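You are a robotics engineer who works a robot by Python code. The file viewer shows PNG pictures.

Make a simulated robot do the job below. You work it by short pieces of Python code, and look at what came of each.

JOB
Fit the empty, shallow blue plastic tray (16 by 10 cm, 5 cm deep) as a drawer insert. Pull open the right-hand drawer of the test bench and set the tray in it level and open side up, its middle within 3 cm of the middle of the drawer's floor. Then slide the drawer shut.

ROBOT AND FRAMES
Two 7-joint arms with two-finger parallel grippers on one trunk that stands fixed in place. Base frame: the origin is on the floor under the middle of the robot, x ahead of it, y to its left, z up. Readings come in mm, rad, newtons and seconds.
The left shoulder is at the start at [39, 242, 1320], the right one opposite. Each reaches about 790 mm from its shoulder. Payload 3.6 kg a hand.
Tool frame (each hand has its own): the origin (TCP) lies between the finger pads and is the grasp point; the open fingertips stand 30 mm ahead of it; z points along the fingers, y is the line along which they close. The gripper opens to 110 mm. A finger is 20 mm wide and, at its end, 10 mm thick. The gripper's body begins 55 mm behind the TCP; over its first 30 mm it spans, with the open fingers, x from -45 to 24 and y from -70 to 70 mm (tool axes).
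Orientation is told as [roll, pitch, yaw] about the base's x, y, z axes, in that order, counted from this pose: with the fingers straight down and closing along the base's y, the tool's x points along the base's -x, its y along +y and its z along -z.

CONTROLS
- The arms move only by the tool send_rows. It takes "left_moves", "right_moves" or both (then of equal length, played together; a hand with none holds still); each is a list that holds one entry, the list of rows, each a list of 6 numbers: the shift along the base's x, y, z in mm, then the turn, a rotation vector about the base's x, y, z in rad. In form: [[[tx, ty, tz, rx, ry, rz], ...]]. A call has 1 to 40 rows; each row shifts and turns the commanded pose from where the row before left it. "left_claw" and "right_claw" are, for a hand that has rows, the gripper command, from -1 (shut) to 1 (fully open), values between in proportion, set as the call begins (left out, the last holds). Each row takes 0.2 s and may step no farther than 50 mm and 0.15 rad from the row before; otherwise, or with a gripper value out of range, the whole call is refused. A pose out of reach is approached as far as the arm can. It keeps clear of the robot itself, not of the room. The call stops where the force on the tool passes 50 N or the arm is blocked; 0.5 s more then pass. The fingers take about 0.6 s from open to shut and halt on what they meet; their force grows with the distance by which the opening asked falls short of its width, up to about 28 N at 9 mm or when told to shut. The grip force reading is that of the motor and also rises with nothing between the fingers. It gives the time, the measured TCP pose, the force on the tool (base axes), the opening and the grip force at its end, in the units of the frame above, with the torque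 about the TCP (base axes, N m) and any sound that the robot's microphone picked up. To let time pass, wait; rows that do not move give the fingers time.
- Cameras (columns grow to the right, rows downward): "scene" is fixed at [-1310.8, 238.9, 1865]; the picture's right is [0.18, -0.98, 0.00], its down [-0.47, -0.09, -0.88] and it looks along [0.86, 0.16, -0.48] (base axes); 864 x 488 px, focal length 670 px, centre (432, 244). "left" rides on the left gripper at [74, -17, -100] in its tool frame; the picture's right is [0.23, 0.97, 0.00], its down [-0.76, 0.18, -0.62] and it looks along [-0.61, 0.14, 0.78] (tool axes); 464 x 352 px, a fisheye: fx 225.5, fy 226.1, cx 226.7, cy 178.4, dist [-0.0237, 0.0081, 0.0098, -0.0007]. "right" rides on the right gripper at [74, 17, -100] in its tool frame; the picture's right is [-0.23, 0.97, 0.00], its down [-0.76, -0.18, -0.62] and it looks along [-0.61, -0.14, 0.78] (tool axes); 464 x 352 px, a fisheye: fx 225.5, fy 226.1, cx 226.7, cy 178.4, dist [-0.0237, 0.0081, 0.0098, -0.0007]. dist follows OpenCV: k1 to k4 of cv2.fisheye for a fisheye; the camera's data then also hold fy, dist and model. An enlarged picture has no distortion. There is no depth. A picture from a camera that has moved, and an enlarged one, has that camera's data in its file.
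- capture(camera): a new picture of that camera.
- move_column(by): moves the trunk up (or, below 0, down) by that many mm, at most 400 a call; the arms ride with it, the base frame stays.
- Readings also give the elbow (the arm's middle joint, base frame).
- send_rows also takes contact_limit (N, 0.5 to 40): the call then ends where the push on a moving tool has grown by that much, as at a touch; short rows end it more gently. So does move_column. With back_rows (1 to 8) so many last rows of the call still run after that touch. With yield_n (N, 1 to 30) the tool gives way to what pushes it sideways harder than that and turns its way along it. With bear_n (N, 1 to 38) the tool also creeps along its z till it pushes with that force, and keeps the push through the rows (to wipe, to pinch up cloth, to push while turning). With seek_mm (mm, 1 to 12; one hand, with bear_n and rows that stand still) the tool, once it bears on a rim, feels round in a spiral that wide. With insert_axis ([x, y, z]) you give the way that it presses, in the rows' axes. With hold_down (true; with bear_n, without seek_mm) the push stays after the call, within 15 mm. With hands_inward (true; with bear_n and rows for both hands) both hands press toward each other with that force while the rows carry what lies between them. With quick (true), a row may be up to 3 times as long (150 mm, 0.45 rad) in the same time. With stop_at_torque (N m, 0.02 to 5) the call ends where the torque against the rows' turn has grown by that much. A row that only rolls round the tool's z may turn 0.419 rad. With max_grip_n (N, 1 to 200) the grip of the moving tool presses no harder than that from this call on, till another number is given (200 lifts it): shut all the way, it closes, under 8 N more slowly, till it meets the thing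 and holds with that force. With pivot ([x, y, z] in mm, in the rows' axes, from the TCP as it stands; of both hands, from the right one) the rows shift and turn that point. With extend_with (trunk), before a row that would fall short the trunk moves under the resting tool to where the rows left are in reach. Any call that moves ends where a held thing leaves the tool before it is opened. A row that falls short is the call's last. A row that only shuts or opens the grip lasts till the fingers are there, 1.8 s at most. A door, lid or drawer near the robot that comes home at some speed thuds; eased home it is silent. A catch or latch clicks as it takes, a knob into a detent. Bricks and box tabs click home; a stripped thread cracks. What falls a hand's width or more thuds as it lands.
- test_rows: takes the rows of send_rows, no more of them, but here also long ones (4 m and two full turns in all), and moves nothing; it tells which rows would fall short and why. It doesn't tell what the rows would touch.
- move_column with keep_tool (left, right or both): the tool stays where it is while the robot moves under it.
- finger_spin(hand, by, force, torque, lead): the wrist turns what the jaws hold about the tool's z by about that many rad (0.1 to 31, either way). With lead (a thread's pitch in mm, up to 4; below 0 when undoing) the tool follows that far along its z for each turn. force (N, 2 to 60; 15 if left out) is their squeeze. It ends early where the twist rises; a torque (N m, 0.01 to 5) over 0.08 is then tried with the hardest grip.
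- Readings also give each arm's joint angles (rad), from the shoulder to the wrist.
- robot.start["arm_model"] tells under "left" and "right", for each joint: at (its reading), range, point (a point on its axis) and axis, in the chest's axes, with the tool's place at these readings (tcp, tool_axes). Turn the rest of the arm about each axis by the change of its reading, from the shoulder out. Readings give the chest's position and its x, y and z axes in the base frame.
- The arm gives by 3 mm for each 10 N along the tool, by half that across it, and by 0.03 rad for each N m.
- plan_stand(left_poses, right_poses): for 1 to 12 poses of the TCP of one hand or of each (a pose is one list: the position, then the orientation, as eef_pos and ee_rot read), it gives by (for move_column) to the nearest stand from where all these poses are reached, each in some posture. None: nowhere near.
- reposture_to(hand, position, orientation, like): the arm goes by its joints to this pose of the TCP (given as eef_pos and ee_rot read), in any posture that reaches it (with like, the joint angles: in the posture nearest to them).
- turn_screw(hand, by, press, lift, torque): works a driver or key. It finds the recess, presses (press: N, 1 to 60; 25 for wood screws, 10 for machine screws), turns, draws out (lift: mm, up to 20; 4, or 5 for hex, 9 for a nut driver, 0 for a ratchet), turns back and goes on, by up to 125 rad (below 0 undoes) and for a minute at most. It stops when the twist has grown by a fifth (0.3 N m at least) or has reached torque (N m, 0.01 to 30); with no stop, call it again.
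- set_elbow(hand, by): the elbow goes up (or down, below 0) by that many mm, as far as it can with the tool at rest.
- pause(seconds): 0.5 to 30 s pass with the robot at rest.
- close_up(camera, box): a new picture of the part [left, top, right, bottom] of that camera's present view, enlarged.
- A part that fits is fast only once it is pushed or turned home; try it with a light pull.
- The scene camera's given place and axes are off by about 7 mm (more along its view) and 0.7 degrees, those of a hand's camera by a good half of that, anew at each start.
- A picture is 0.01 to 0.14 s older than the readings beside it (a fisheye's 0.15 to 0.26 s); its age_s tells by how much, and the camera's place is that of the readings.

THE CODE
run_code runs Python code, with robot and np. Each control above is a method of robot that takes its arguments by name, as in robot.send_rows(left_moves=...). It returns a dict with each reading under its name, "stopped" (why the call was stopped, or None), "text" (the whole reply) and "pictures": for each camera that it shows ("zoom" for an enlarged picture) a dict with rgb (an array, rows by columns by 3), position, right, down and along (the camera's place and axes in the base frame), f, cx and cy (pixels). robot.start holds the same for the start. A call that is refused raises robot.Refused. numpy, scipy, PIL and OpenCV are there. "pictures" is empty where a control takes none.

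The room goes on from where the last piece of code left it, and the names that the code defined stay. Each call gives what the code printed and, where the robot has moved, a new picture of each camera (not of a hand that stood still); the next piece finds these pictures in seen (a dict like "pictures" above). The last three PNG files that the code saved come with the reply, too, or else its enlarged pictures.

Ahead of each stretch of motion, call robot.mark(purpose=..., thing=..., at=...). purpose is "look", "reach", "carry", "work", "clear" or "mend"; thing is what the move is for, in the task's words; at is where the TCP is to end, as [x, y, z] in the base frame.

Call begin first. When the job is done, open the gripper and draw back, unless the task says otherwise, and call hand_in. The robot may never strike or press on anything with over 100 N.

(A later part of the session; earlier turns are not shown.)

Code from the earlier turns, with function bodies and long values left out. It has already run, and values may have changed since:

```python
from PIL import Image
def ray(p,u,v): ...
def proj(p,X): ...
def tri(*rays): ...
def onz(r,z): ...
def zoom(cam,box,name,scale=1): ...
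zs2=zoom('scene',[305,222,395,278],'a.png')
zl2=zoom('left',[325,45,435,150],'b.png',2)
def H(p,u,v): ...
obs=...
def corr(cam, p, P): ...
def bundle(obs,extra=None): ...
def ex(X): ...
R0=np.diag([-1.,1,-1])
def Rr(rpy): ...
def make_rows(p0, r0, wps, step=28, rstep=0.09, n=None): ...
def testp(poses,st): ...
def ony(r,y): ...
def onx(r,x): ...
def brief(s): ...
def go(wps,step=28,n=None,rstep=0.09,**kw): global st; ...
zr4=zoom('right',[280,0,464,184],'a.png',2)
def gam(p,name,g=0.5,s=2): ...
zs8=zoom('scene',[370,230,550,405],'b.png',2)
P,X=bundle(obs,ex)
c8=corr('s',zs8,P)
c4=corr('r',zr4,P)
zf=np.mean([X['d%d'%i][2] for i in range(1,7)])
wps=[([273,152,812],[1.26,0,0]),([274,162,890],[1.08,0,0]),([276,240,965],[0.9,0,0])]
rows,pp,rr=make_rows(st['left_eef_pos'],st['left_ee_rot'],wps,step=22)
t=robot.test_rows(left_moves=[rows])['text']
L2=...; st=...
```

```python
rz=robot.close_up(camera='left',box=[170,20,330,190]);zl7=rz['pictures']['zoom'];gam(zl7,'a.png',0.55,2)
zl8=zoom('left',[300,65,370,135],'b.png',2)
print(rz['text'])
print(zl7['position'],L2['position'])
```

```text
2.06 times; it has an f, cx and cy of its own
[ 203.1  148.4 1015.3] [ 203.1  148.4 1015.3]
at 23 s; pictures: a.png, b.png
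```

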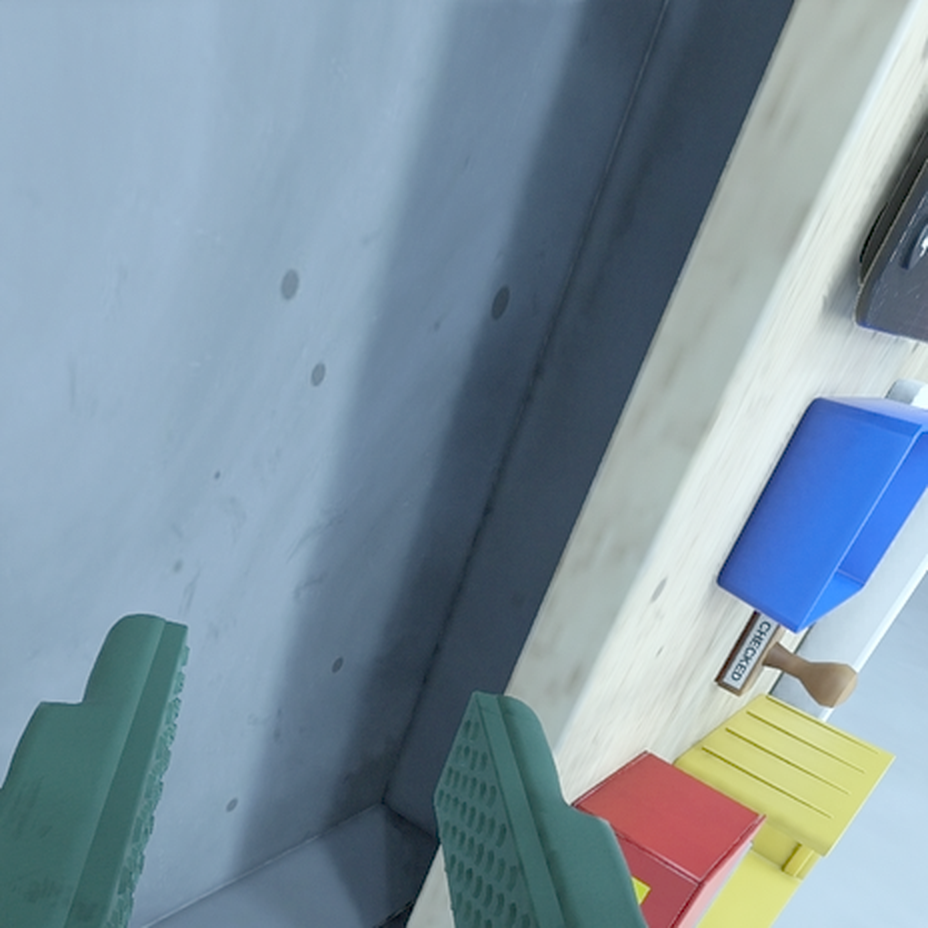

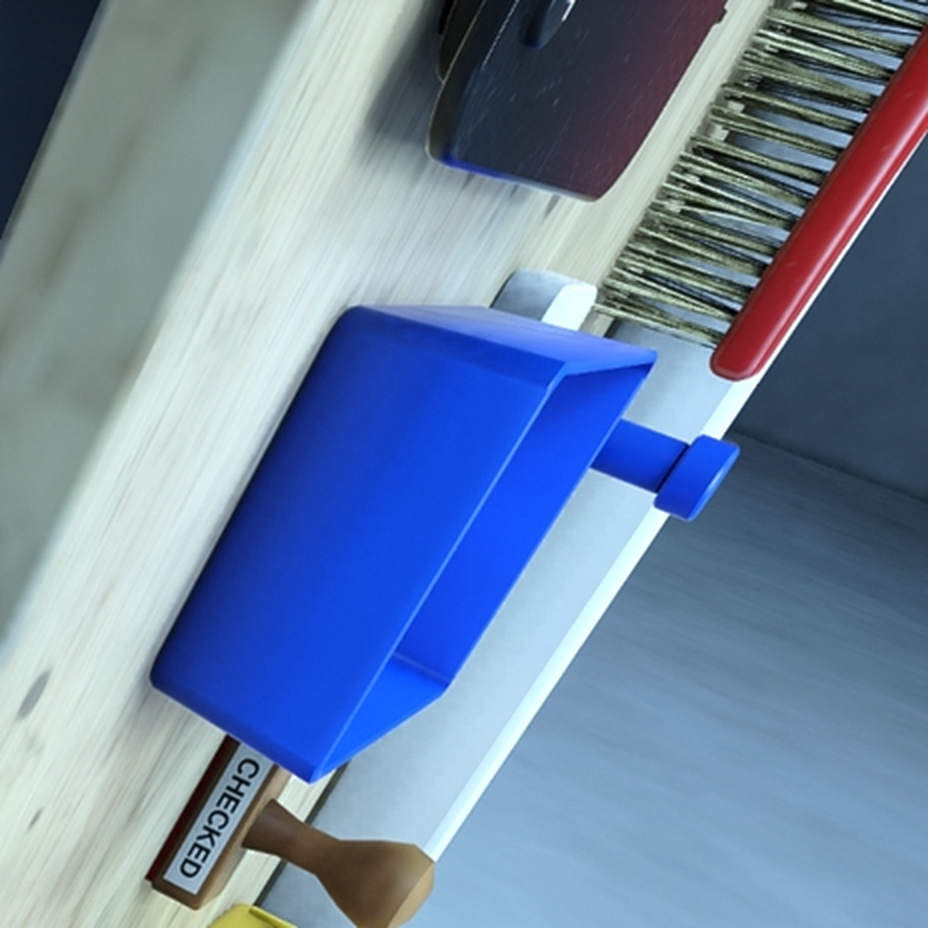

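```python
c=corr('l',zl7,P)
for n,(u,v) in [('d1',(290,284)),('d2',(318,374)),('d3',(232,804)),('d6',(178,566))]:
    print(n,onz(ray(*H(c,u,v)),zf),X[n]); obs[n].append(('l',H(zl7,u,v)))
obs['d7']=[('l',H(zl7,501,302)),('r',H(zr4,744,195))]
obs['d8']=[('l',H(zl7,337,664)),('r',H(zr4,524,558))]
obs['k1'].append(('l',H(zl7,659,590)))
for u,v in [(667,5),(560,305),(488,510),(384,803)]: print('back',onz(ray(*H(c,u,v)),zf))
P,X=bundle(obs,ex);print(P)
for n in X:
    if n[0] in 'dftk': print(n,X[n])
zf=np.mean([X['d%d'%i][2] for i in range(1,9)]);c=corr('l',zl7,P)
for u,v in [(667,5),(560,305),(488,510),(384,803)]: print('back',onz(ray(*H(c,u,v)),zf))
c=corr('l',L2,P)
for u,v in [(466,5),(420,300),(410,5),(376,300)]: print('front top',onz(ray(c,u/3-.33,v/3-.33),859))
c=corr('l',zl8,P)
for u,v in [(330,330),(165,650)]: print('tray bottom',onz(ray(*H(c,u,v)),X['k1'][2]),ony(ray(*H(c,u,v)),661))
for u,v in [(545,395),(325,760)]: print('tray top',ony(ray(*H(c,u,v)),661))
c=corr('l',zl2,P)
for u,v in [(165,415),(57,610)]: print('tray bottom',onz(ray(*H(c,u,v)),X['k1'][2]))
for u,v in [(228,418),(88,655)]: print('tray top',onz(ray(*H(c,u,v)),X['k1'][2]+50))
```

```text
d1 [248.483 471.57  751.614] [251.809 474.311 751.33 ]
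d2 [279.514 501.048 751.614] [282.585 503.537 751.34 ]
d3 [509.293 511.051 751.614] [512.836 514.368 751.668]
d6 [355.558 435.336 751.614] [358.796 438.15  751.512]
back [116.537 701.026 751.614]
back [240.924 700.649 751.614]
back [353.978 701.817 751.614]
back [580.904 702.332 751.614]
cost 25.093904158311595
{'s': (array([-0.004,  0.012, -0.006]), array([-2.824, -3.383, -1.462])), 'l': (array([ 0.003,  0.005, -0.009]), array([3.193, 0.323, 1.291])), 'r': (array([-0.002,  0.005,  0.007]), array([-3.092, -1.02 ,  1.973]))}
tnf [236.663 665.046 952.52 ]
tnb [236.708 821.015 952.27 ]
tfb [333.962 821.751 951.856]
tff [334.134 665.097 952.561]
k2 [209.311 850.867 902.541]
k1 [320.141 580.055 903.313]
k3 [362.306 635.285 902.631]
f1 [208.831 605.06  800.311]
f2 [337.136 602.117 802.993]
d1 [250.52  475.345 750.795]
d2 [281.489 504.682 750.87 ]
d3 [512.769 515.697 750.68 ]
d4 [556.152 401.22  751.164]
d5 [472.919 321.247 750.993]
d6 [358.102 439.228 750.655]
d7 [245.28  639.85  750.125]
d8 [437.067 585.633 749.836]
back [116.615 705.351 750.64 ]
back [241.735 705.404 750.64 ]
back [355.555 706.973 750.64 ]
back [584.315 708.281 750.64 ]
front top [191.909 252.966 859.   ]
front top [276.499 252.569 859.   ]
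front top [193.705 236.932 859.   ]
front top [273.747 237.737 859.   ]
tray bottom [244.402 677.518 903.313] [243.114 661.    906.893]
tray bottom [323.012 682.437 903.313] [318.184 661.    907.916]
tray top [240.335 661.    954.374]
tray top [325.516 661.    954.709]
tray bottom [244.412 668.404 903.313]
tray bottom [324.255 668.721 903.313]
tray top [242.213 662.469 953.313]
tray top [329.799 663.393 953.313]
at 23 s; pictures: none, as the robot has not moved
```

```python
c=corr('s',zs2,P)
for u,v,x in [(164,240,241),(189,358,243),(717,147,329),(708,272,327),(400,262,235),(400,389,238)]: print(onx(ray(c,u,v),x))
c=corr('l',zl2,P)
for u,v in [(460,513),(320,685),(110,634)]: print('inner floor',onz(ray(*H(c,u,v)),905))
rows,pp,rr=make_rows(st['left_eef_pos'],st['left_ee_rot'],[([282,520,1025],[0.35,0,0]),([285,658,1008],[0.05,0,0])],step=30)
print(pp);print(robot.test_rows(left_moves=[rows+[[0,4,-66,0,0,0]]])['text'])
```

```text
[241.    823.374 949.496]
[243.    818.852 905.055]
[329.    663.025 953.372]
[327.    666.775 906.818]
[235.    743.256 953.491]
[238.    746.699 904.542]
inner floor [245.613 816.504 905.   ]
inner floor [325.274 815.666 905.   ]
inner floor [327.914 698.731 905.   ]
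[[ 277.1    238.1    965.   ]
 [ 277.238  247.632  969.161]
 [ 277.543  268.082  977.546]
 [ 277.967  295.401  987.61 ]
 [ 278.409  322.776  996.421]
 [ 278.868  350.205 1004.002]
 [ 279.344  377.685 1010.377]
 [ 279.834  405.214 1015.57 ]
 [ 280.338  432.788 1019.603]
 [ 280.854  460.404 1022.502]
 [ 281.381  488.061 1024.289]
 [ 281.917  515.756 1024.988]
 [ 282.471  543.504 1024.452]
 [ 283.055  571.334 1022.452]
 [ 283.664  599.234 1019.082]
 [ 284.293  627.193 1014.445]
 [ 284.774  648.193 1010.195]
 [ 285.     658.    1008.   ]]
every row is in reach
at 23 s; pictures: scene
```

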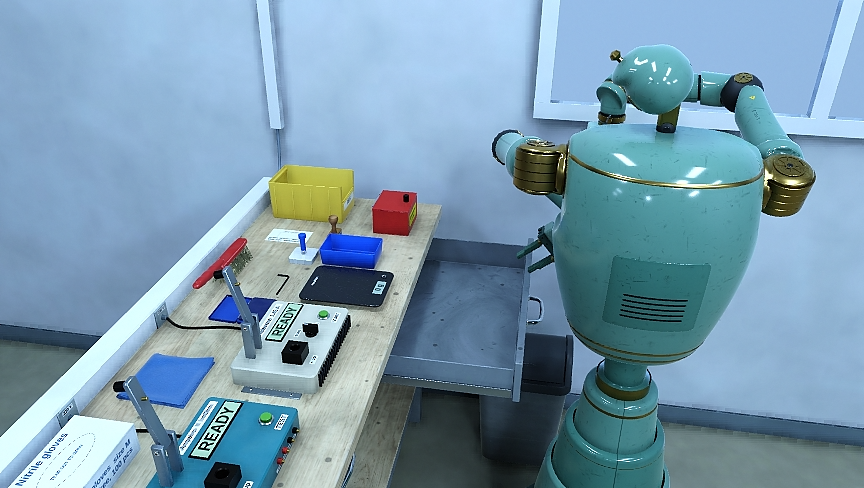

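```python
robot.mark(purpose='reach',thing='blue plastic tray',at=[285,664,944])
rows,pp,rr=make_rows([276,240,965],[0.9,0,0],[([282,520,1025],[0.36,0,0]),([285,659,1008],[0.08,0,0])],step=30)
st=robot.send_rows(left_moves=[rows]);brief(st)
zl9=zoom('left',[150,20,400,230],'a.png',2)
print(robot.capture(camera='left')['text'])
```

```text
{'stopped': None, 'time': 26.8, 'left_eef_pos': [286.4, 656.1, 1008.5], 'left_ee_rot': [0.068, -0.01, 0.014], 'left_wrist_force': [-0.5, 0.1, 0.3], 'left_moment': [-0.02, 0.0, -0.04], 'left_opening': 41.3, 'left_grip_force': 0.0, 'left_elbow': [34.9, 555.1, 1309.4], 'chest position': [20.0, 0.2, 1320.0]}
["left joints allow a turn about the tool's z of: [3.142, -2.793]"]
taken
at 27 s; pictures: scene, left, a.png
```

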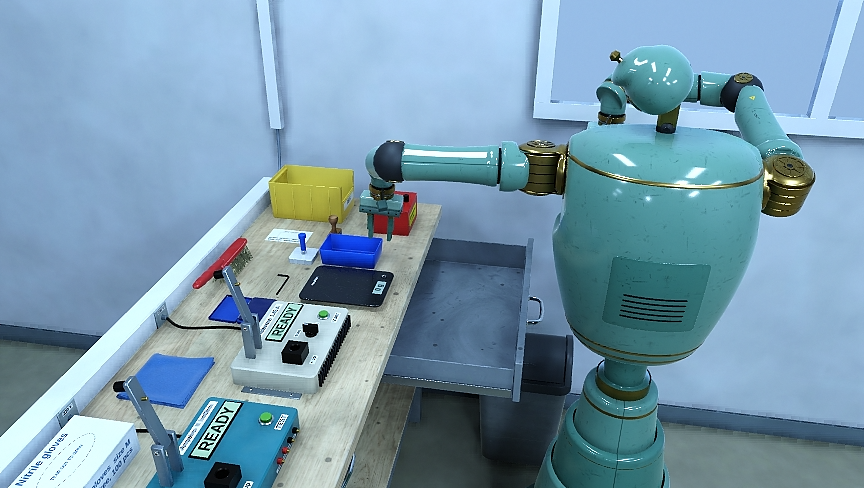

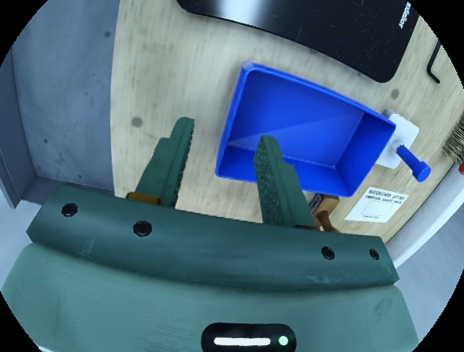

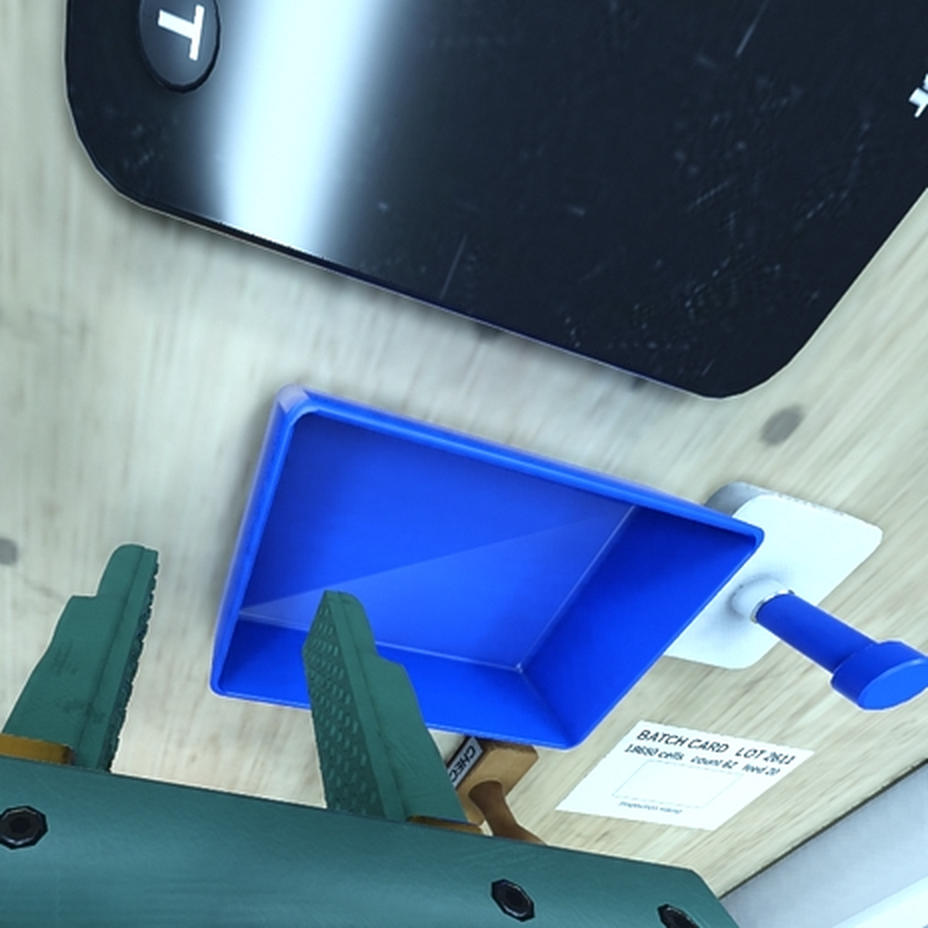

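```python
for cc in (corr('l',zl9,P),zl9):
    print('cam',cc['position'])
    for u,v in [(282,430),(217,680),(320,397),(740,524),(762,543),(577,742),(440,730),(250,697)]: print(onz(ray(*H(cc,u,v)),953))
    print('k2',onz(ray(*H(cc,782,425)),903),'k1',onz(ray(*H(cc,3,550)),903))
    for u,v in [(634,508),(520,666)]: print('floor',onz(ray(*H(cc,u,v)),905))
    Rt=Rr(st['left_ee_rot']).as_matrix()@R0
    for s in (-1,1): print('tip',proj(cc,np.array(st['left_eef_pos'])+Rt@[10,s*20.6,30])*2)
```

```text
cam [ 211.065  634.402 1106.027]
[242.135 664.452 953.   ]
[326.582 666.696 953.   ]
[232.448 671.55  953.   ]
[234.071 811.128 953.   ]
[237.507 823.792 953.   ]
[328.007 821.879 953.   ]
[333.174 760.067 953.   ]
[331.859 680.435 953.   ]
k2 [207.209 852.466 903.   ] k1 [318.973 581.569 903.   ]
floor [246.002 817.709 905.   ]
floor [324.819 817.713 905.   ]
tip [152.762 570.057]
tip [305.551 603.865]
cam [ 210.8  631.  1106.6]
[242.56  661.204 953.   ]
[327.514 662.649 953.   ]
[232.9   668.431 953.   ]
[235.968 808.967 953.   ]
[239.558 821.72  953.   ]
[330.754 819.069 953.   ]
[335.242 756.631 953.   ]
[332.986 676.421 953.   ]
k2 [209.428 850.646 903.   ] k1 [318.85  577.371 903.   ]
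floor [248.069 815.321 905.   ]
floor [327.36  814.658 905.   ]
tip [167.451 571.721]
tip [318.719 603.72 ]
at 27 s; pictures: none, as the robot has not moved
```

```python
rows,pp,rr=make_rows([285,659,1008],[0.08,0,0],[([283,665,943],[0.083,0,0])],step=16)
st=robot.send_rows(left_moves=[rows]);brief(st)
zs9=zoom('scene',[315,205,425,280],'a.png')
zl10=zoom('left',[140,60,340,230],'b.png',2)
```

```text
{'stopped': None, 'time': 29.1, 'left_eef_pos': [284.0, 662.9, 943.0], 'left_ee_rot': [0.079, -0.008, 0.013], 'left_wrist_force': [-0.7, -0.7, 1.0], 'left_moment': [0.0, 0.03, 0.01], 'left_opening': 41.3, 'left_grip_force': 0.0, 'left_elbow': [65.4, 553.9, 1300.8], 'chest position': [20.0, 0.2, 1320.0]}
["left joints allow a turn about the tool's z of: [2.967, -2.793]"]
at 29 s; pictures: scene, left, a.png, b.png
```

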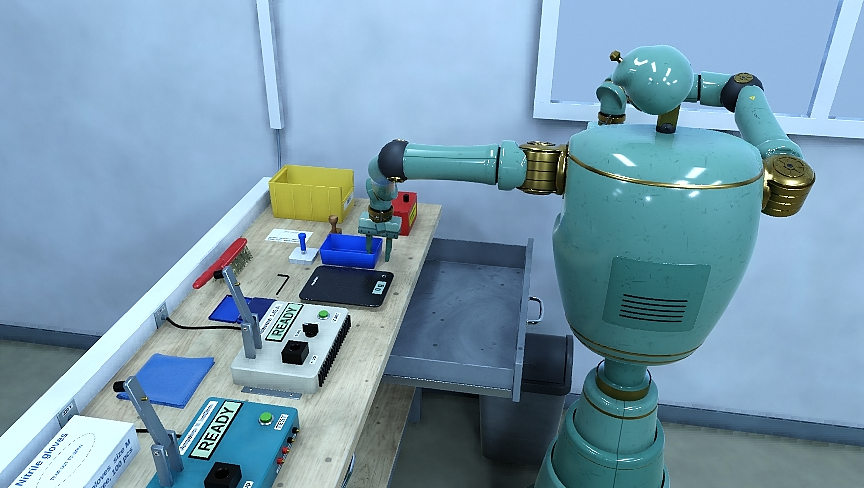

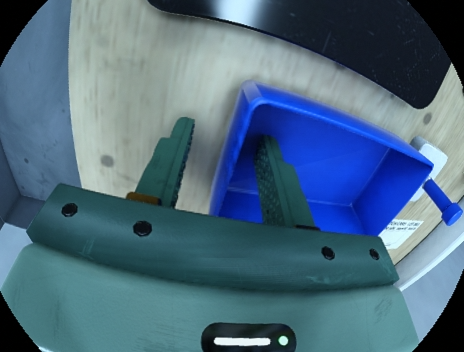

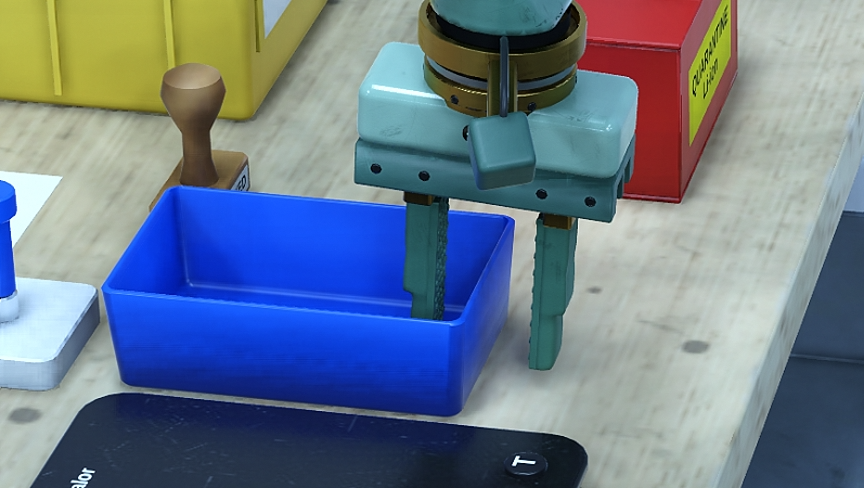

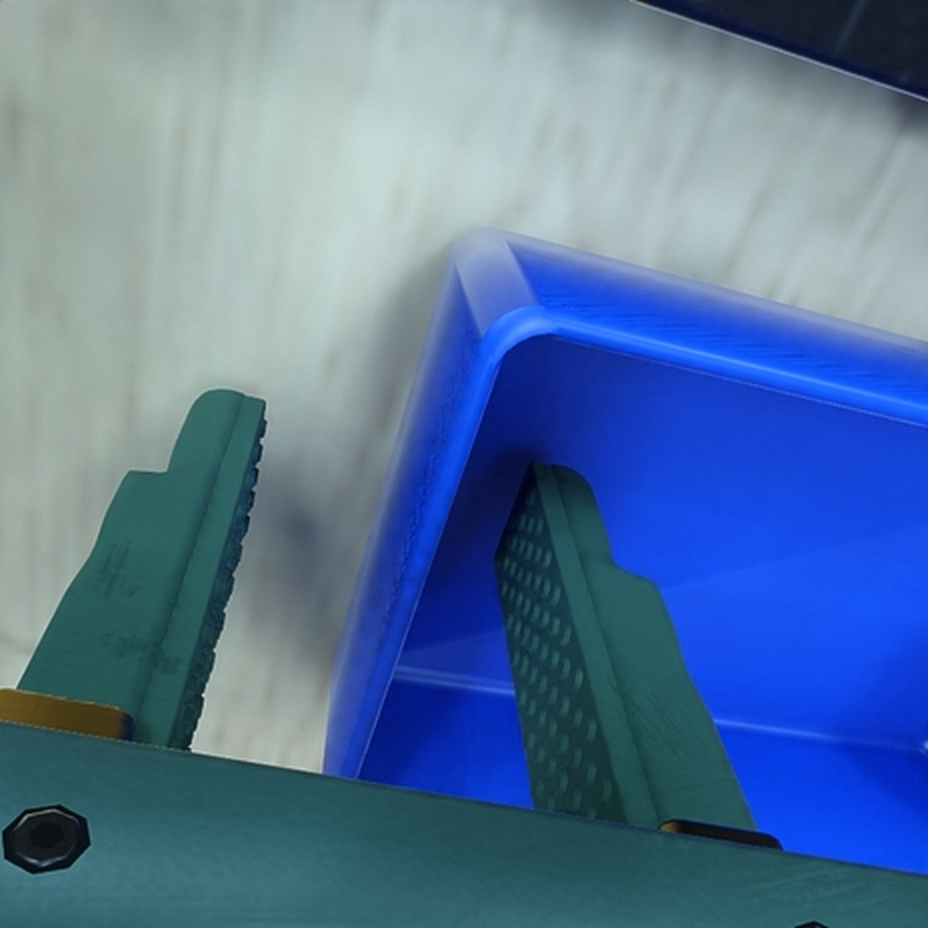

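```python
st=robot.send_rows(left_moves=[[[0]*6]],left_claw=-1);brief(st)
zs10=zoom('scene',[315,205,425,280],'a.png')
L3=robot.capture(camera='left')['pictures']['left'];gam(L3,'b.png',1,3)
```

```text
{'stopped': None, 'time': 29.7, 'left_eef_pos': [284.4, 663.2, 943.5], 'left_ee_rot': [0.079, -0.006, 0.014], 'left_wrist_force': [-0.2, 0.0, 0.4], 'left_moment': [-0.01, 0.01, 0.02], 'left_opening': 2.4, 'left_grip_force': 27.6, 'left_elbow': [65.4, 553.9, 1300.8], 'chest position': [20.0, 0.2, 1320.0]}
["left joints allow a turn about the tool's z of: [2.967, -2.793]"]
at 30 s; pictures: scene, left, a.png, b.png
```

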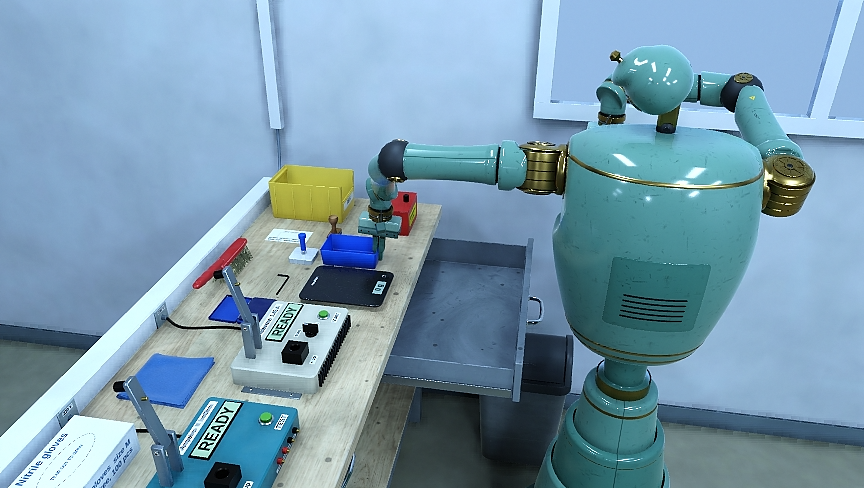

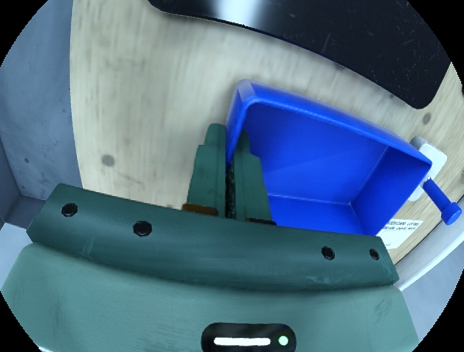

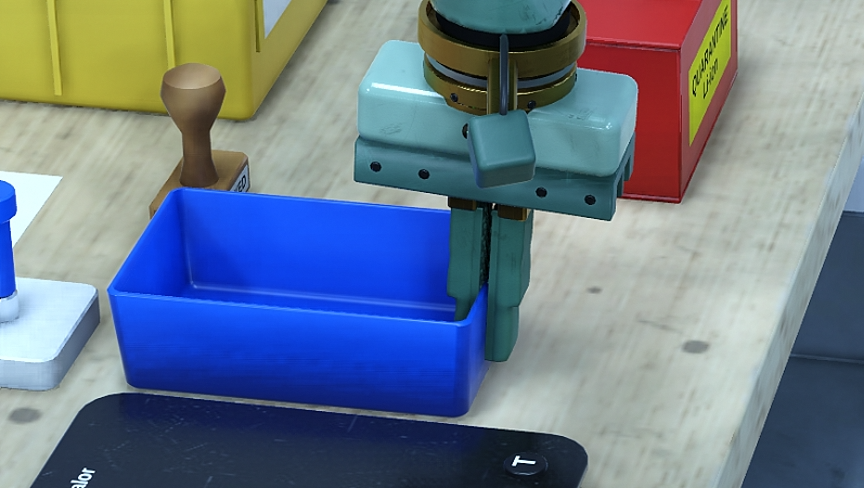

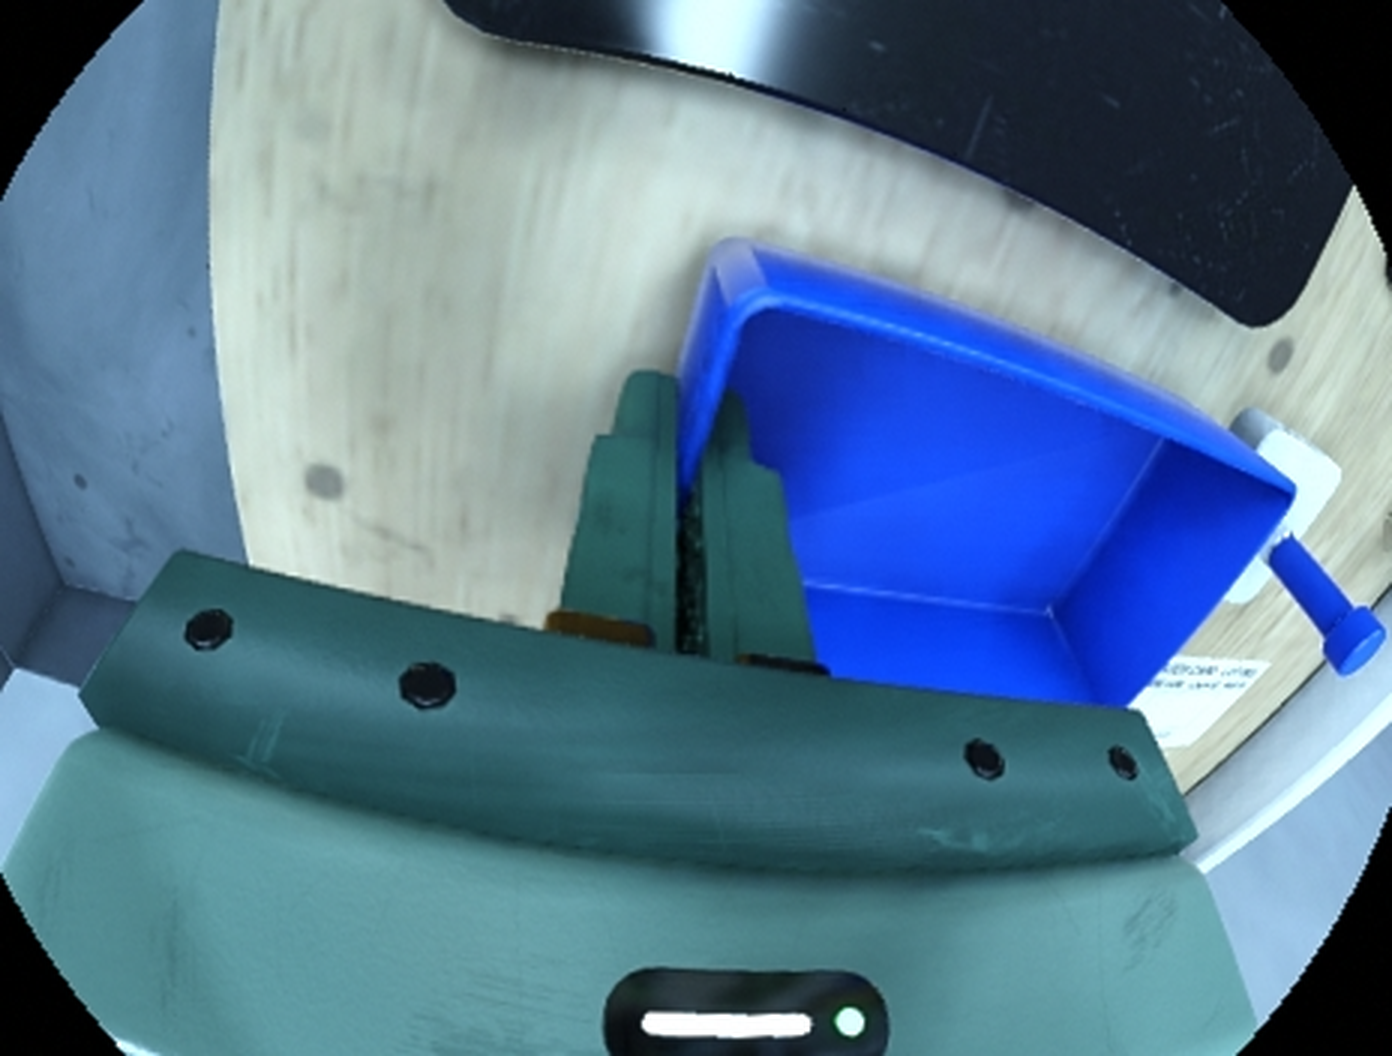

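```python
rt=[0.083,0,0]
rows,pp,rr=make_rows([283,665,943],rt,[([283,652,980],rt),([281,590,997],rt),([277,430,995],rt),([275,364,968],rt)],step=22)
print(pp)
t=robot.test_rows(left_moves=[rows+[[0,0,-125,0,0,0],[0,37,-40,0,0,0],[0,0,-15,0,0,0]]])['text'];print(t)
if t.startswith('every'):
    robot.mark(purpose='carry',thing='blue plastic tray',at=[275,401,792])
    st=robot.send_rows(left_moves=[rows]);brief(st)
    zs11=zoom('scene',[380,190,540,330],'a.png')
    L4=robot.capture(camera='left')['pictures']['left'];gam(L4,'b.png',0.7,3)
```

```text
[[283.    665.    943.   ]
 [283.    663.91  951.621]
 [283.    659.216 968.32 ]
 [282.983 649.751 981.795]
 [282.5   632.688 989.708]
 [281.676 610.131 995.18 ]
 [280.947 588.132 997.   ]
 [280.388 567.654 996.967]
 [279.86  546.867 996.875]
 [279.355 525.905 996.719]
 [278.861 504.901 996.494]
 [278.369 483.987 996.194]
 [277.869 463.295 995.814]
 [277.351 442.958 995.35 ]
 [276.806 423.101 994.385]
 [276.238 403.696 988.813]
 [275.655 384.646 979.532]
 [275.209 370.54  971.63 ]
 [275.    364.    968.   ]]
every row is in reach
{'stopped': None, 'time': 33.7, 'left_eef_pos': [273.9, 363.1, 970.0], 'left_ee_rot': [0.076, -0.007, 0.013], 'left_wrist_force': [-0.2, -0.2, -0.7], 'left_moment': [-0.02, -0.04, -0.01], 'left_opening': 2.4, 'left_grip_force': 28.0, 'left_elbow': [111.0, 546.3, 1292.6], 'chest position': [20.3, 0.4, 1321.9]}
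["left joints allow a turn about the tool's z of: [4.363, -1.571]"]
at 34 s; pictures: scene, left, a.png, b.png
```

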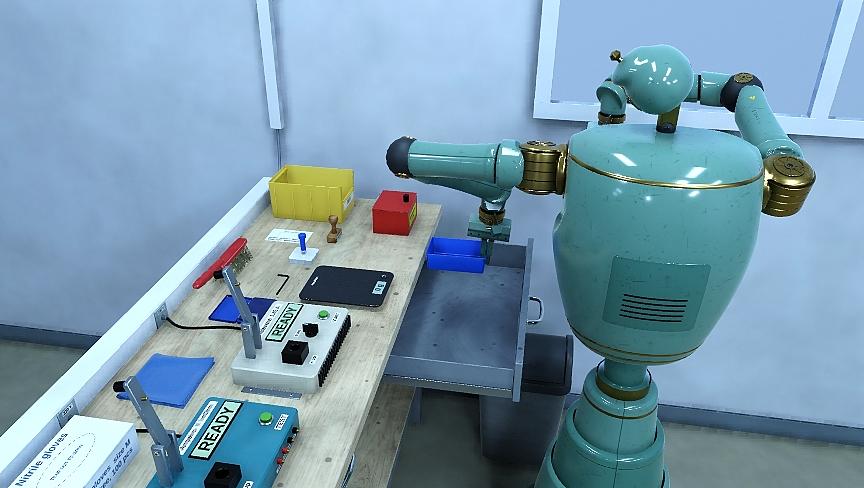

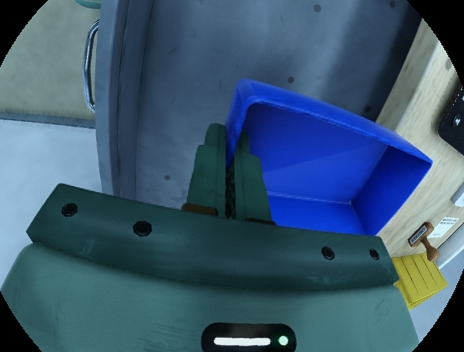

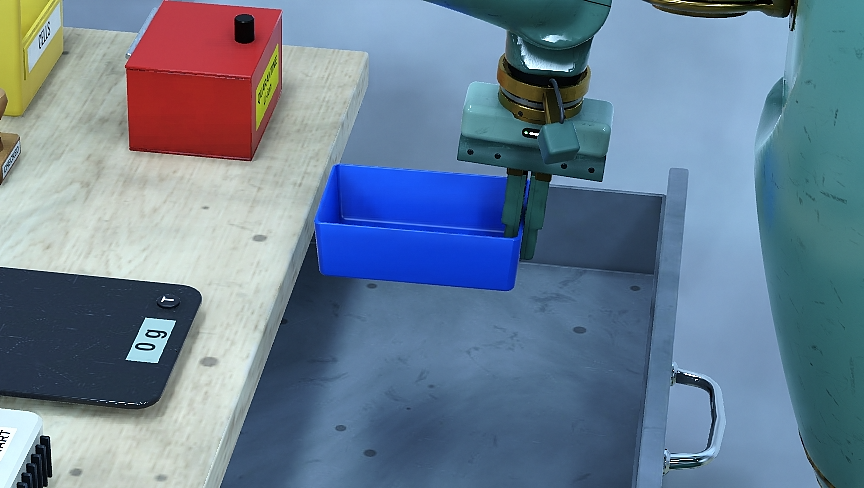

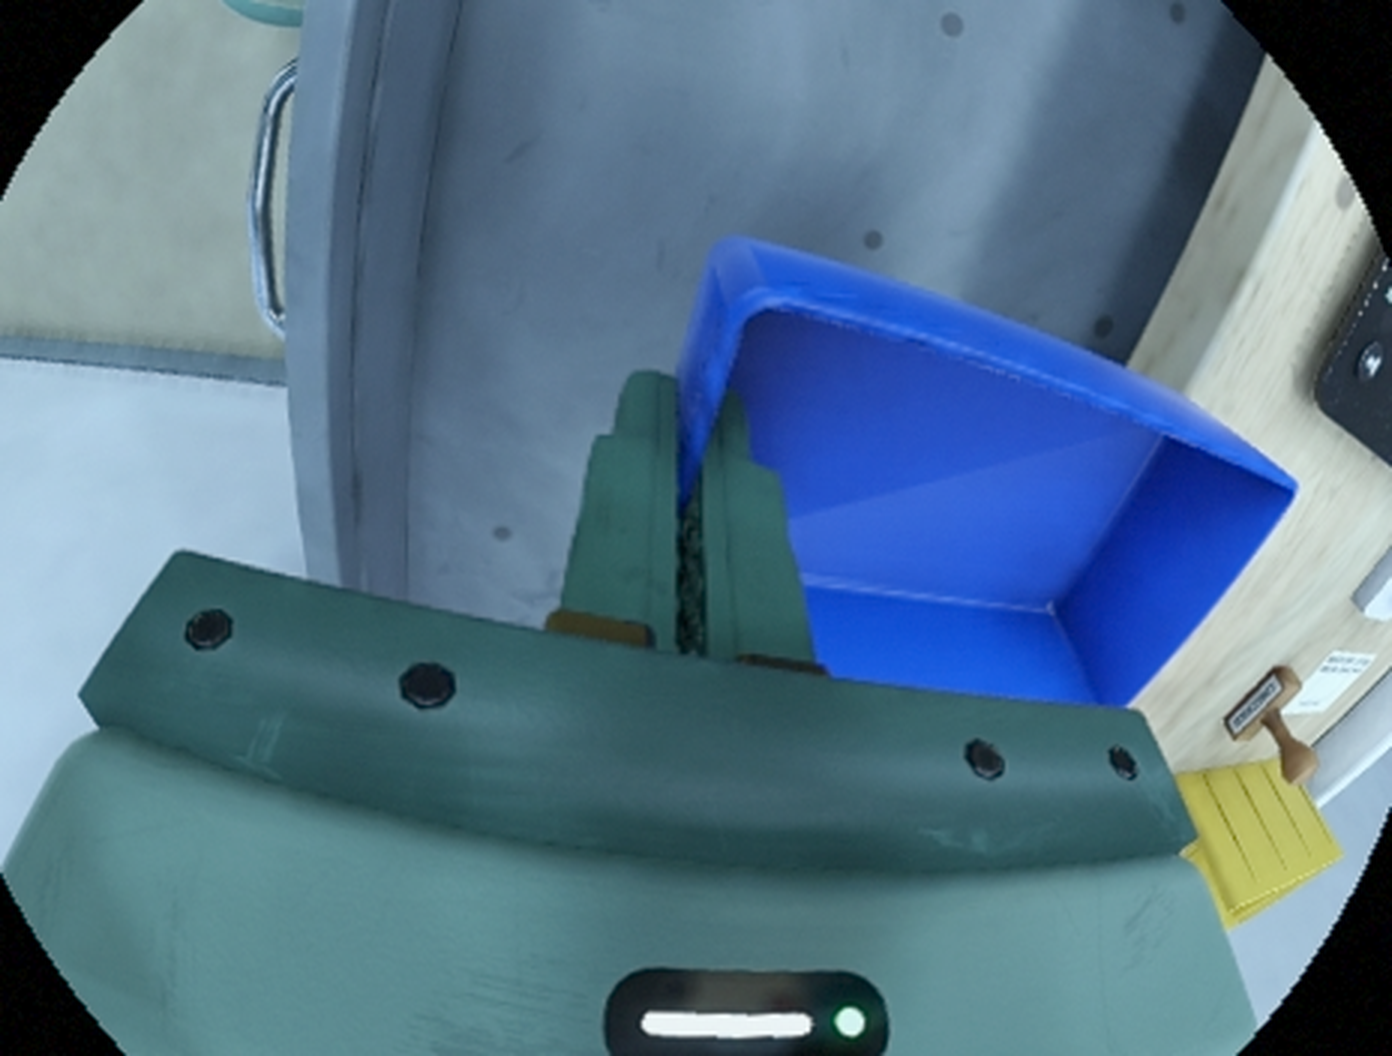

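```python
c=corr('l',L4,P)
for n,(u,v) in [('front',(455,30)),('front',(425,210)),('front',(408,500)),('d1',(872,240)),('d7',(1103,326)),('d5',(502,533))]: print(n,onz(ray(c,u/3-.33,v/3-.33),751),X.get(n))
for u,v in [(1130,358),(1262,60)]: print('edge',onz(ray(c,u/3-.33,v/3-.33),872))
rows,pp,rr=make_rows([275,364,968],rt,[([275,362,900],rt),([275,369,848],rt),([275,396,818],rt),([275,402,803],rt)],step=17)
print(pp)
st=robot.send_rows(left_moves=[rows]);brief(st)
if st['stopped'] is None:
    st=robot.send_rows(left_moves=[[[0,0,-2,0,0,0]]*9],contact_limit=3);brief(st)
zs12=zoom('scene',[390,260,540,370],'a.png')
L5=robot.capture(camera='left')['pictures']['left'];gam(L5,'b.png',0.6,3)
zr5=zoom('right',[300,0,464,164],'c.png',2)
```

```text
front [194.794 258.844 751.   ] None
front [282.474 258.664 751.   ] None
front [455.959 259.651 751.   ] None
d1 [249.975 472.447 751.   ] [250.52  475.345 750.795]
d7 [244.89  634.979 751.   ] [245.28  639.85  750.125]
d5 [470.14  319.375 751.   ] [472.919 321.247 750.993]
edge [235.239 543.085 872.   ]
edge [101.743 542.897 872.   ]
[[275.    364.    968.   ]
 [275.    363.551 962.446]
 [275.    362.825 950.561]
 [275.    362.269 934.745]
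 [275.    362.044 918.964]
 [275.    362.    903.214]
 [275.    362.489 887.171]
 [275.    364.314 870.814]
 [275.    367.186 855.343]
 [275.    372.081 842.016]
 [275.    383.972 830.786]
 [275.    395.404 819.021]
 [275.    400.258 808.374]
 [275.    402.    803.   ]]
{'stopped': None, 'time': 36.6, 'left_eef_pos': [276.3, 400.1, 803.9], 'left_ee_rot': [0.076, -0.007, 0.013], 'left_wrist_force': [-0.6, -0.4, -1.0], 'left_moment': [-0.05, 0.01, 0.01], 'left_opening': 2.4, 'left_grip_force': 27.8, 'left_elbow': [163.5, 514.0, 1226.7], 'chest position': [19.7, -0.8, 1320.9]}
["left joints allow a turn about the tool's z of: [4.363, -1.745]"]
{'stopped': "stopped in row 9 (left hand): the force on the tool changed by as much as was asked; the commanded pose now lies on the row's line, as far along as the tool got", 'time': 38.8, 'left_eef_pos': [276.0, 400.0, 792.0], 'left_ee_rot': [0.081, -0.004, 0.014], 'left_wrist_force': [0.7, 0.2, 0.8], 'left_moment': [0.01, 0.0, -0.02], 'left_opening': 2.4, 'left_grip_force': 28.0, 'left_elbow': [171.7, 510.9, 1218.7], 'chest position': [19.6, -1.2, 1320.9]}
["left joints allow a turn about the tool's z of: [4.363, -1.745]", "stopped in row 9 (left hand): the force on the tool changed by as much as was asked; the commanded pose now lies on the row's line, as far along as the tool got"]
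at 39 s; pictures: scene, left, a.png, b.png, c.png
```

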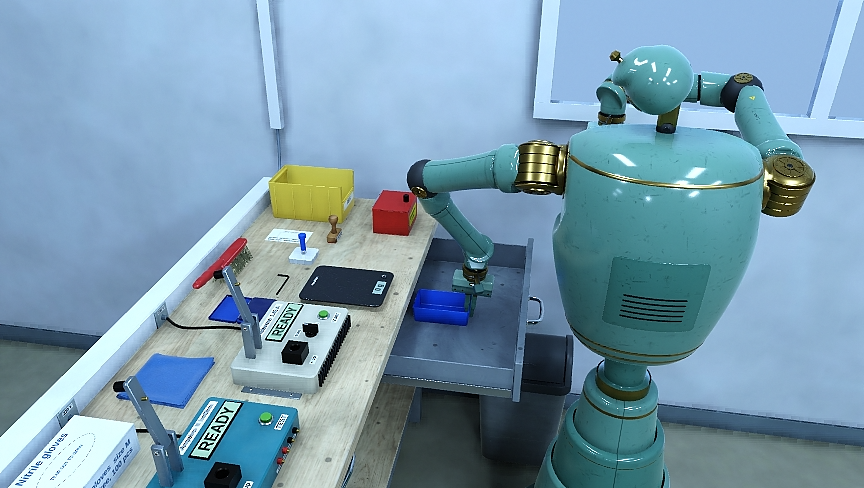

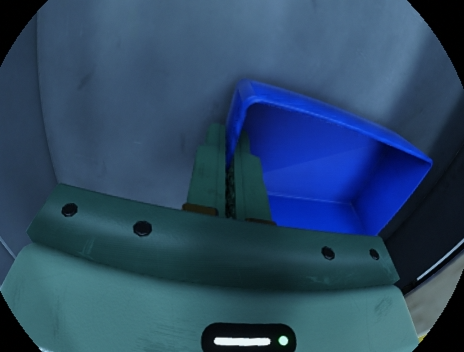

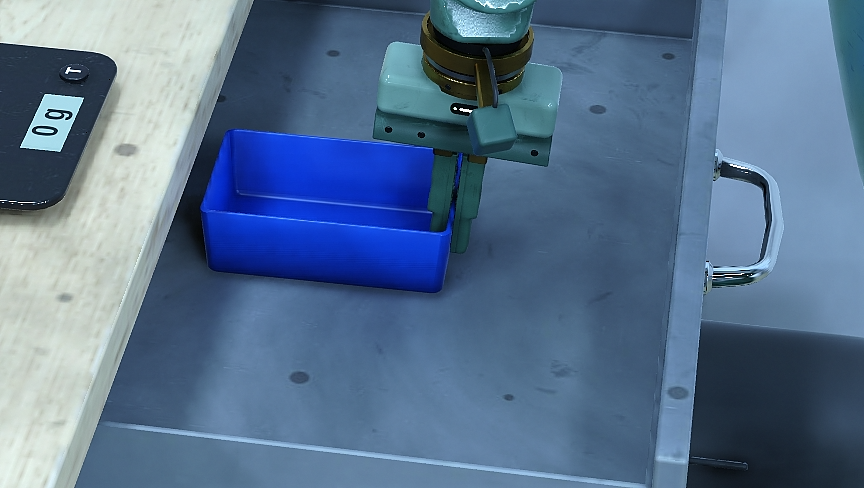

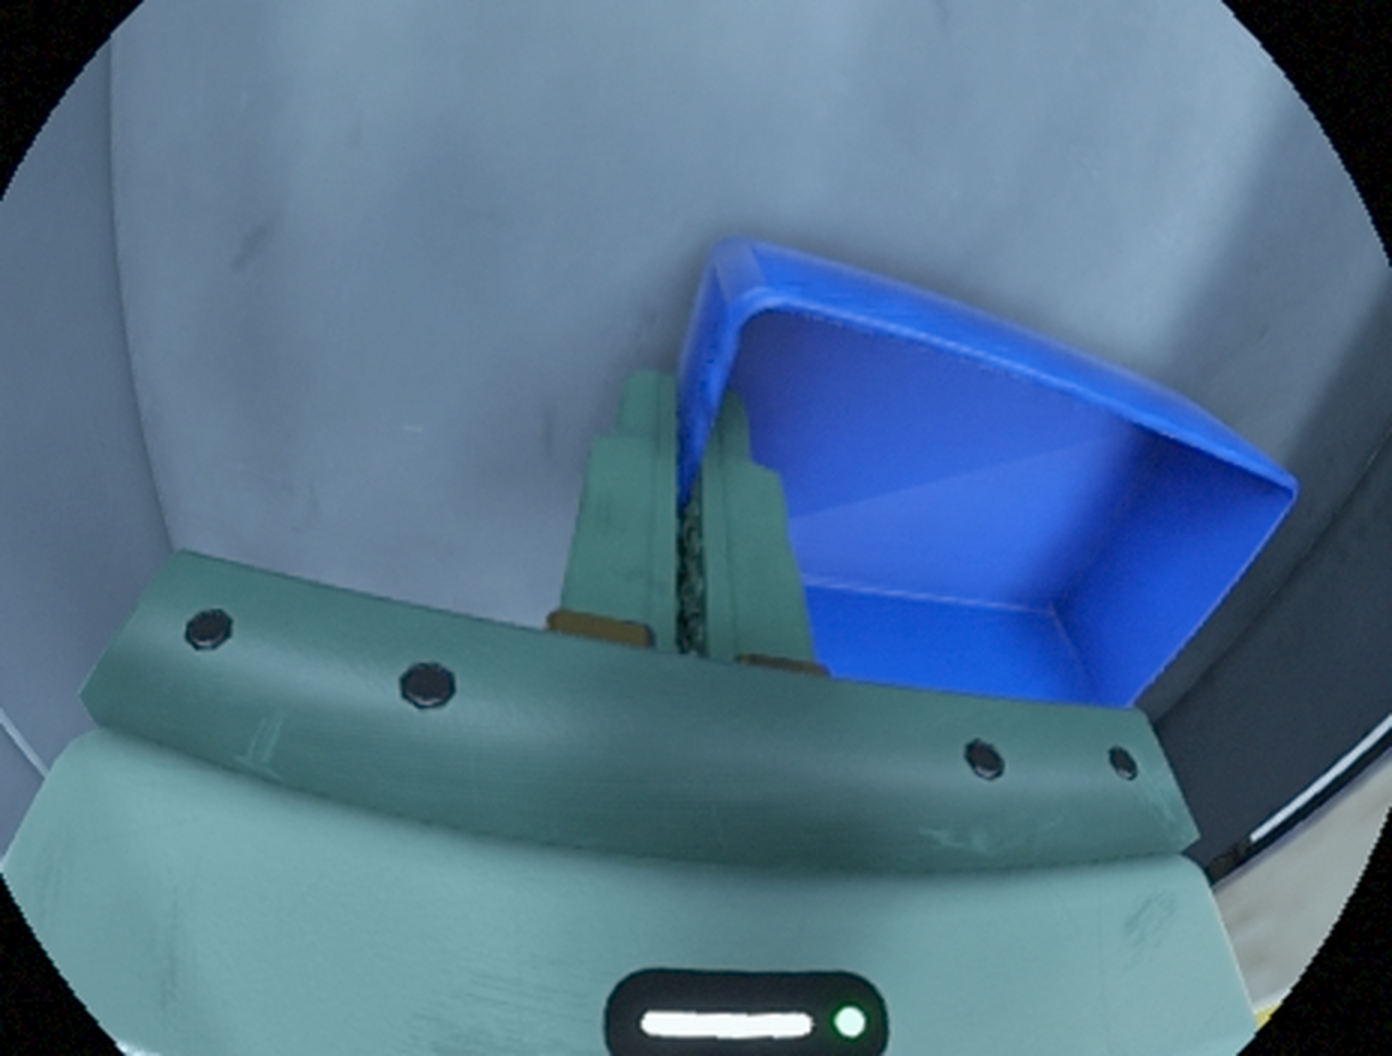

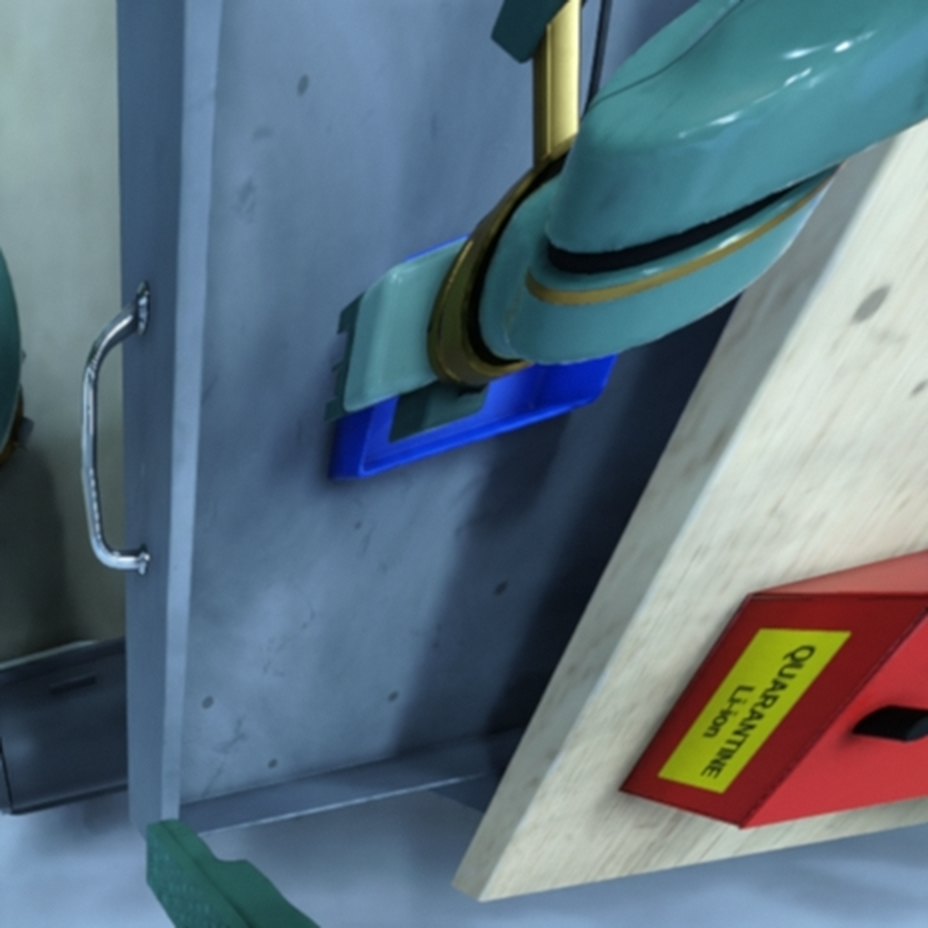

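```python
for c in (corr('l',L5,P),L5):
  for n,(u,v) in [('front',(113,200)),('front',(150,460)),('back',(1210,668)),('back',(1345,490)),('back',(1270,594))]: print(n,onz(ray(c,u/3-.33,v/3-.33),751.3))
c=corr('s',zs12,P)
cs_=[onz(ray(c,u,v),801.3) for u,v in [(200,209),(447,232),(227,129)]];print(cs_,(cs_[1]+cs_[2])/2)
c=corr('s',zs8,P)
zt=onx(ray(*H(c,1000,68)),584);print('side top',zt)
print('near side',onz(ray(*H(c,900,747)),zt[2]))
ro2=1.2
wps=[([276,392,865],[0.12,0,0]),([275,320,925],[0.40,0,0]),([274,200,915],[0.85,0,0]),([273,152,850],[1.12,0,0]),([273,150,817],[ro2,0,0])]
rows,pp,rr=make_rows(st['left_eef_pos'],rt,wps,step=24,rstep=0.08)
for p,r in zip(pp,rr):
    Rt=r.as_matrix()@R0
    print(p.round(),round(r.as_euler('xyz')[0],2),[ (p+Rt@np.array(q))[1:].round() for q in ([0,31,30],[0,-31,30],[0,70,-55],[0,-70,-55])])
print(robot.test_rows(left_moves=[rows+[[0,40,-15,0,0,0]]+[[0,46,0,0.016,0,0]]*8])['text'])
```

```text
front [238.498 260.427 751.3  ]
front [312.966 260.571 751.3  ]
back [343.572 701.405 751.3  ]
back [230.035 695.518 751.3  ]
back [292.13  697.941 751.3  ]
front [237.379 256.658 751.3  ]
front [312.125 255.964 751.3  ]
back [348.252 700.263 751.3  ]
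back [233.427 695.017 751.3  ]
back [296.18  697.076 751.3  ]
[array([225.257, 554.904, 801.3  ]), array([229.557, 397.541, 801.3  ]), array([320.536, 555.9  , 801.3  ])] [275.047 476.72  801.3  ]
side top [584.    392.238 834.384]
near side [-35.562 369.956 834.384]
[276. 400. 792.] 0.08 [array([433., 765.]), array([372., 760.]), array([465., 853.]), array([326., 841.])]
[276. 400. 801.] 0.09 [array([433., 774.]), array([372., 769.]), array([465., 862.]), array([325., 850.])]
[276. 399. 820.] 0.1 [array([433., 793.]), array([371., 787.]), array([463., 881.]), array([324., 868.])]
[276. 396. 843.] 0.11 [array([430., 816.]), array([369., 810.]), array([460., 905.]), array([321., 890.])]
[276. 392. 863.] 0.12 [array([427., 837.]), array([365., 830.]), array([455., 926.]), array([316., 909.])]
[276. 384. 882.] 0.18 [array([420., 858.]), array([359., 847.]), array([443., 949.]), array([305., 924.])]
[276. 367. 901.] 0.25 [array([404., 880.]), array([344., 865.]), array([421., 972.]), array([285., 937.])]
[275. 345. 917.] 0.32 [array([384., 898.]), array([325., 879.]), array([395., 991.]), array([262., 947.])]
[275. 324. 925.] 0.39 [array([364., 909.]), array([307., 885.]), array([ 368., 1002.]), array([238., 949.])]
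[275. 304. 925.] 0.46 [array([346., 912.]), array([290., 884.]), array([ 343., 1005.]), array([217., 943.])]
[275. 283. 924.] 0.54 [array([325., 914.]), array([272., 882.]), array([ 315., 1007.]), array([195., 936.])]
[275. 261. 923.] 0.61 [array([304., 916.]), array([253., 880.]), array([ 287., 1008.]), array([173., 927.])]
[274. 240. 921.] 0.69 [array([283., 917.]), array([235., 878.]), array([ 259., 1008.]), array([151., 919.])]
[274. 220. 918.] 0.77 [array([263., 918.]), array([218., 875.]), array([ 232., 1007.]), array([131., 910.])]
[274. 202. 915.] 0.84 [array([245., 918.]), array([204., 872.]), array([ 207., 1004.]), array([114., 900.])]
[274. 185. 907.] 0.92 [array([228., 913.]), array([190., 864.]), array([184., 996.]), array([ 99., 884.])]
[273. 168. 888.] 0.99 [array([210., 897.]), array([176., 845.]), array([160., 976.]), array([ 84., 859.])]
[273. 156. 864.] 1.07 [array([197., 877.]), array([167., 823.]), array([141., 952.]), array([ 74., 829.])]
[273. 151. 843.] 1.14 [array([191., 858.]), array([166., 802.]), array([131., 929.]), array([ 72., 802.])]
[273. 150. 825.] 1.18 [array([190., 843.]), array([166., 785.]), array([126., 911.]), array([ 73., 782.])]
[273. 150. 817.] 1.2 [array([189., 835.]), array([167., 777.]), array([124., 902.]), array([ 73., 772.])]
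every row is in reach
at 39 s; pictures: scene
```

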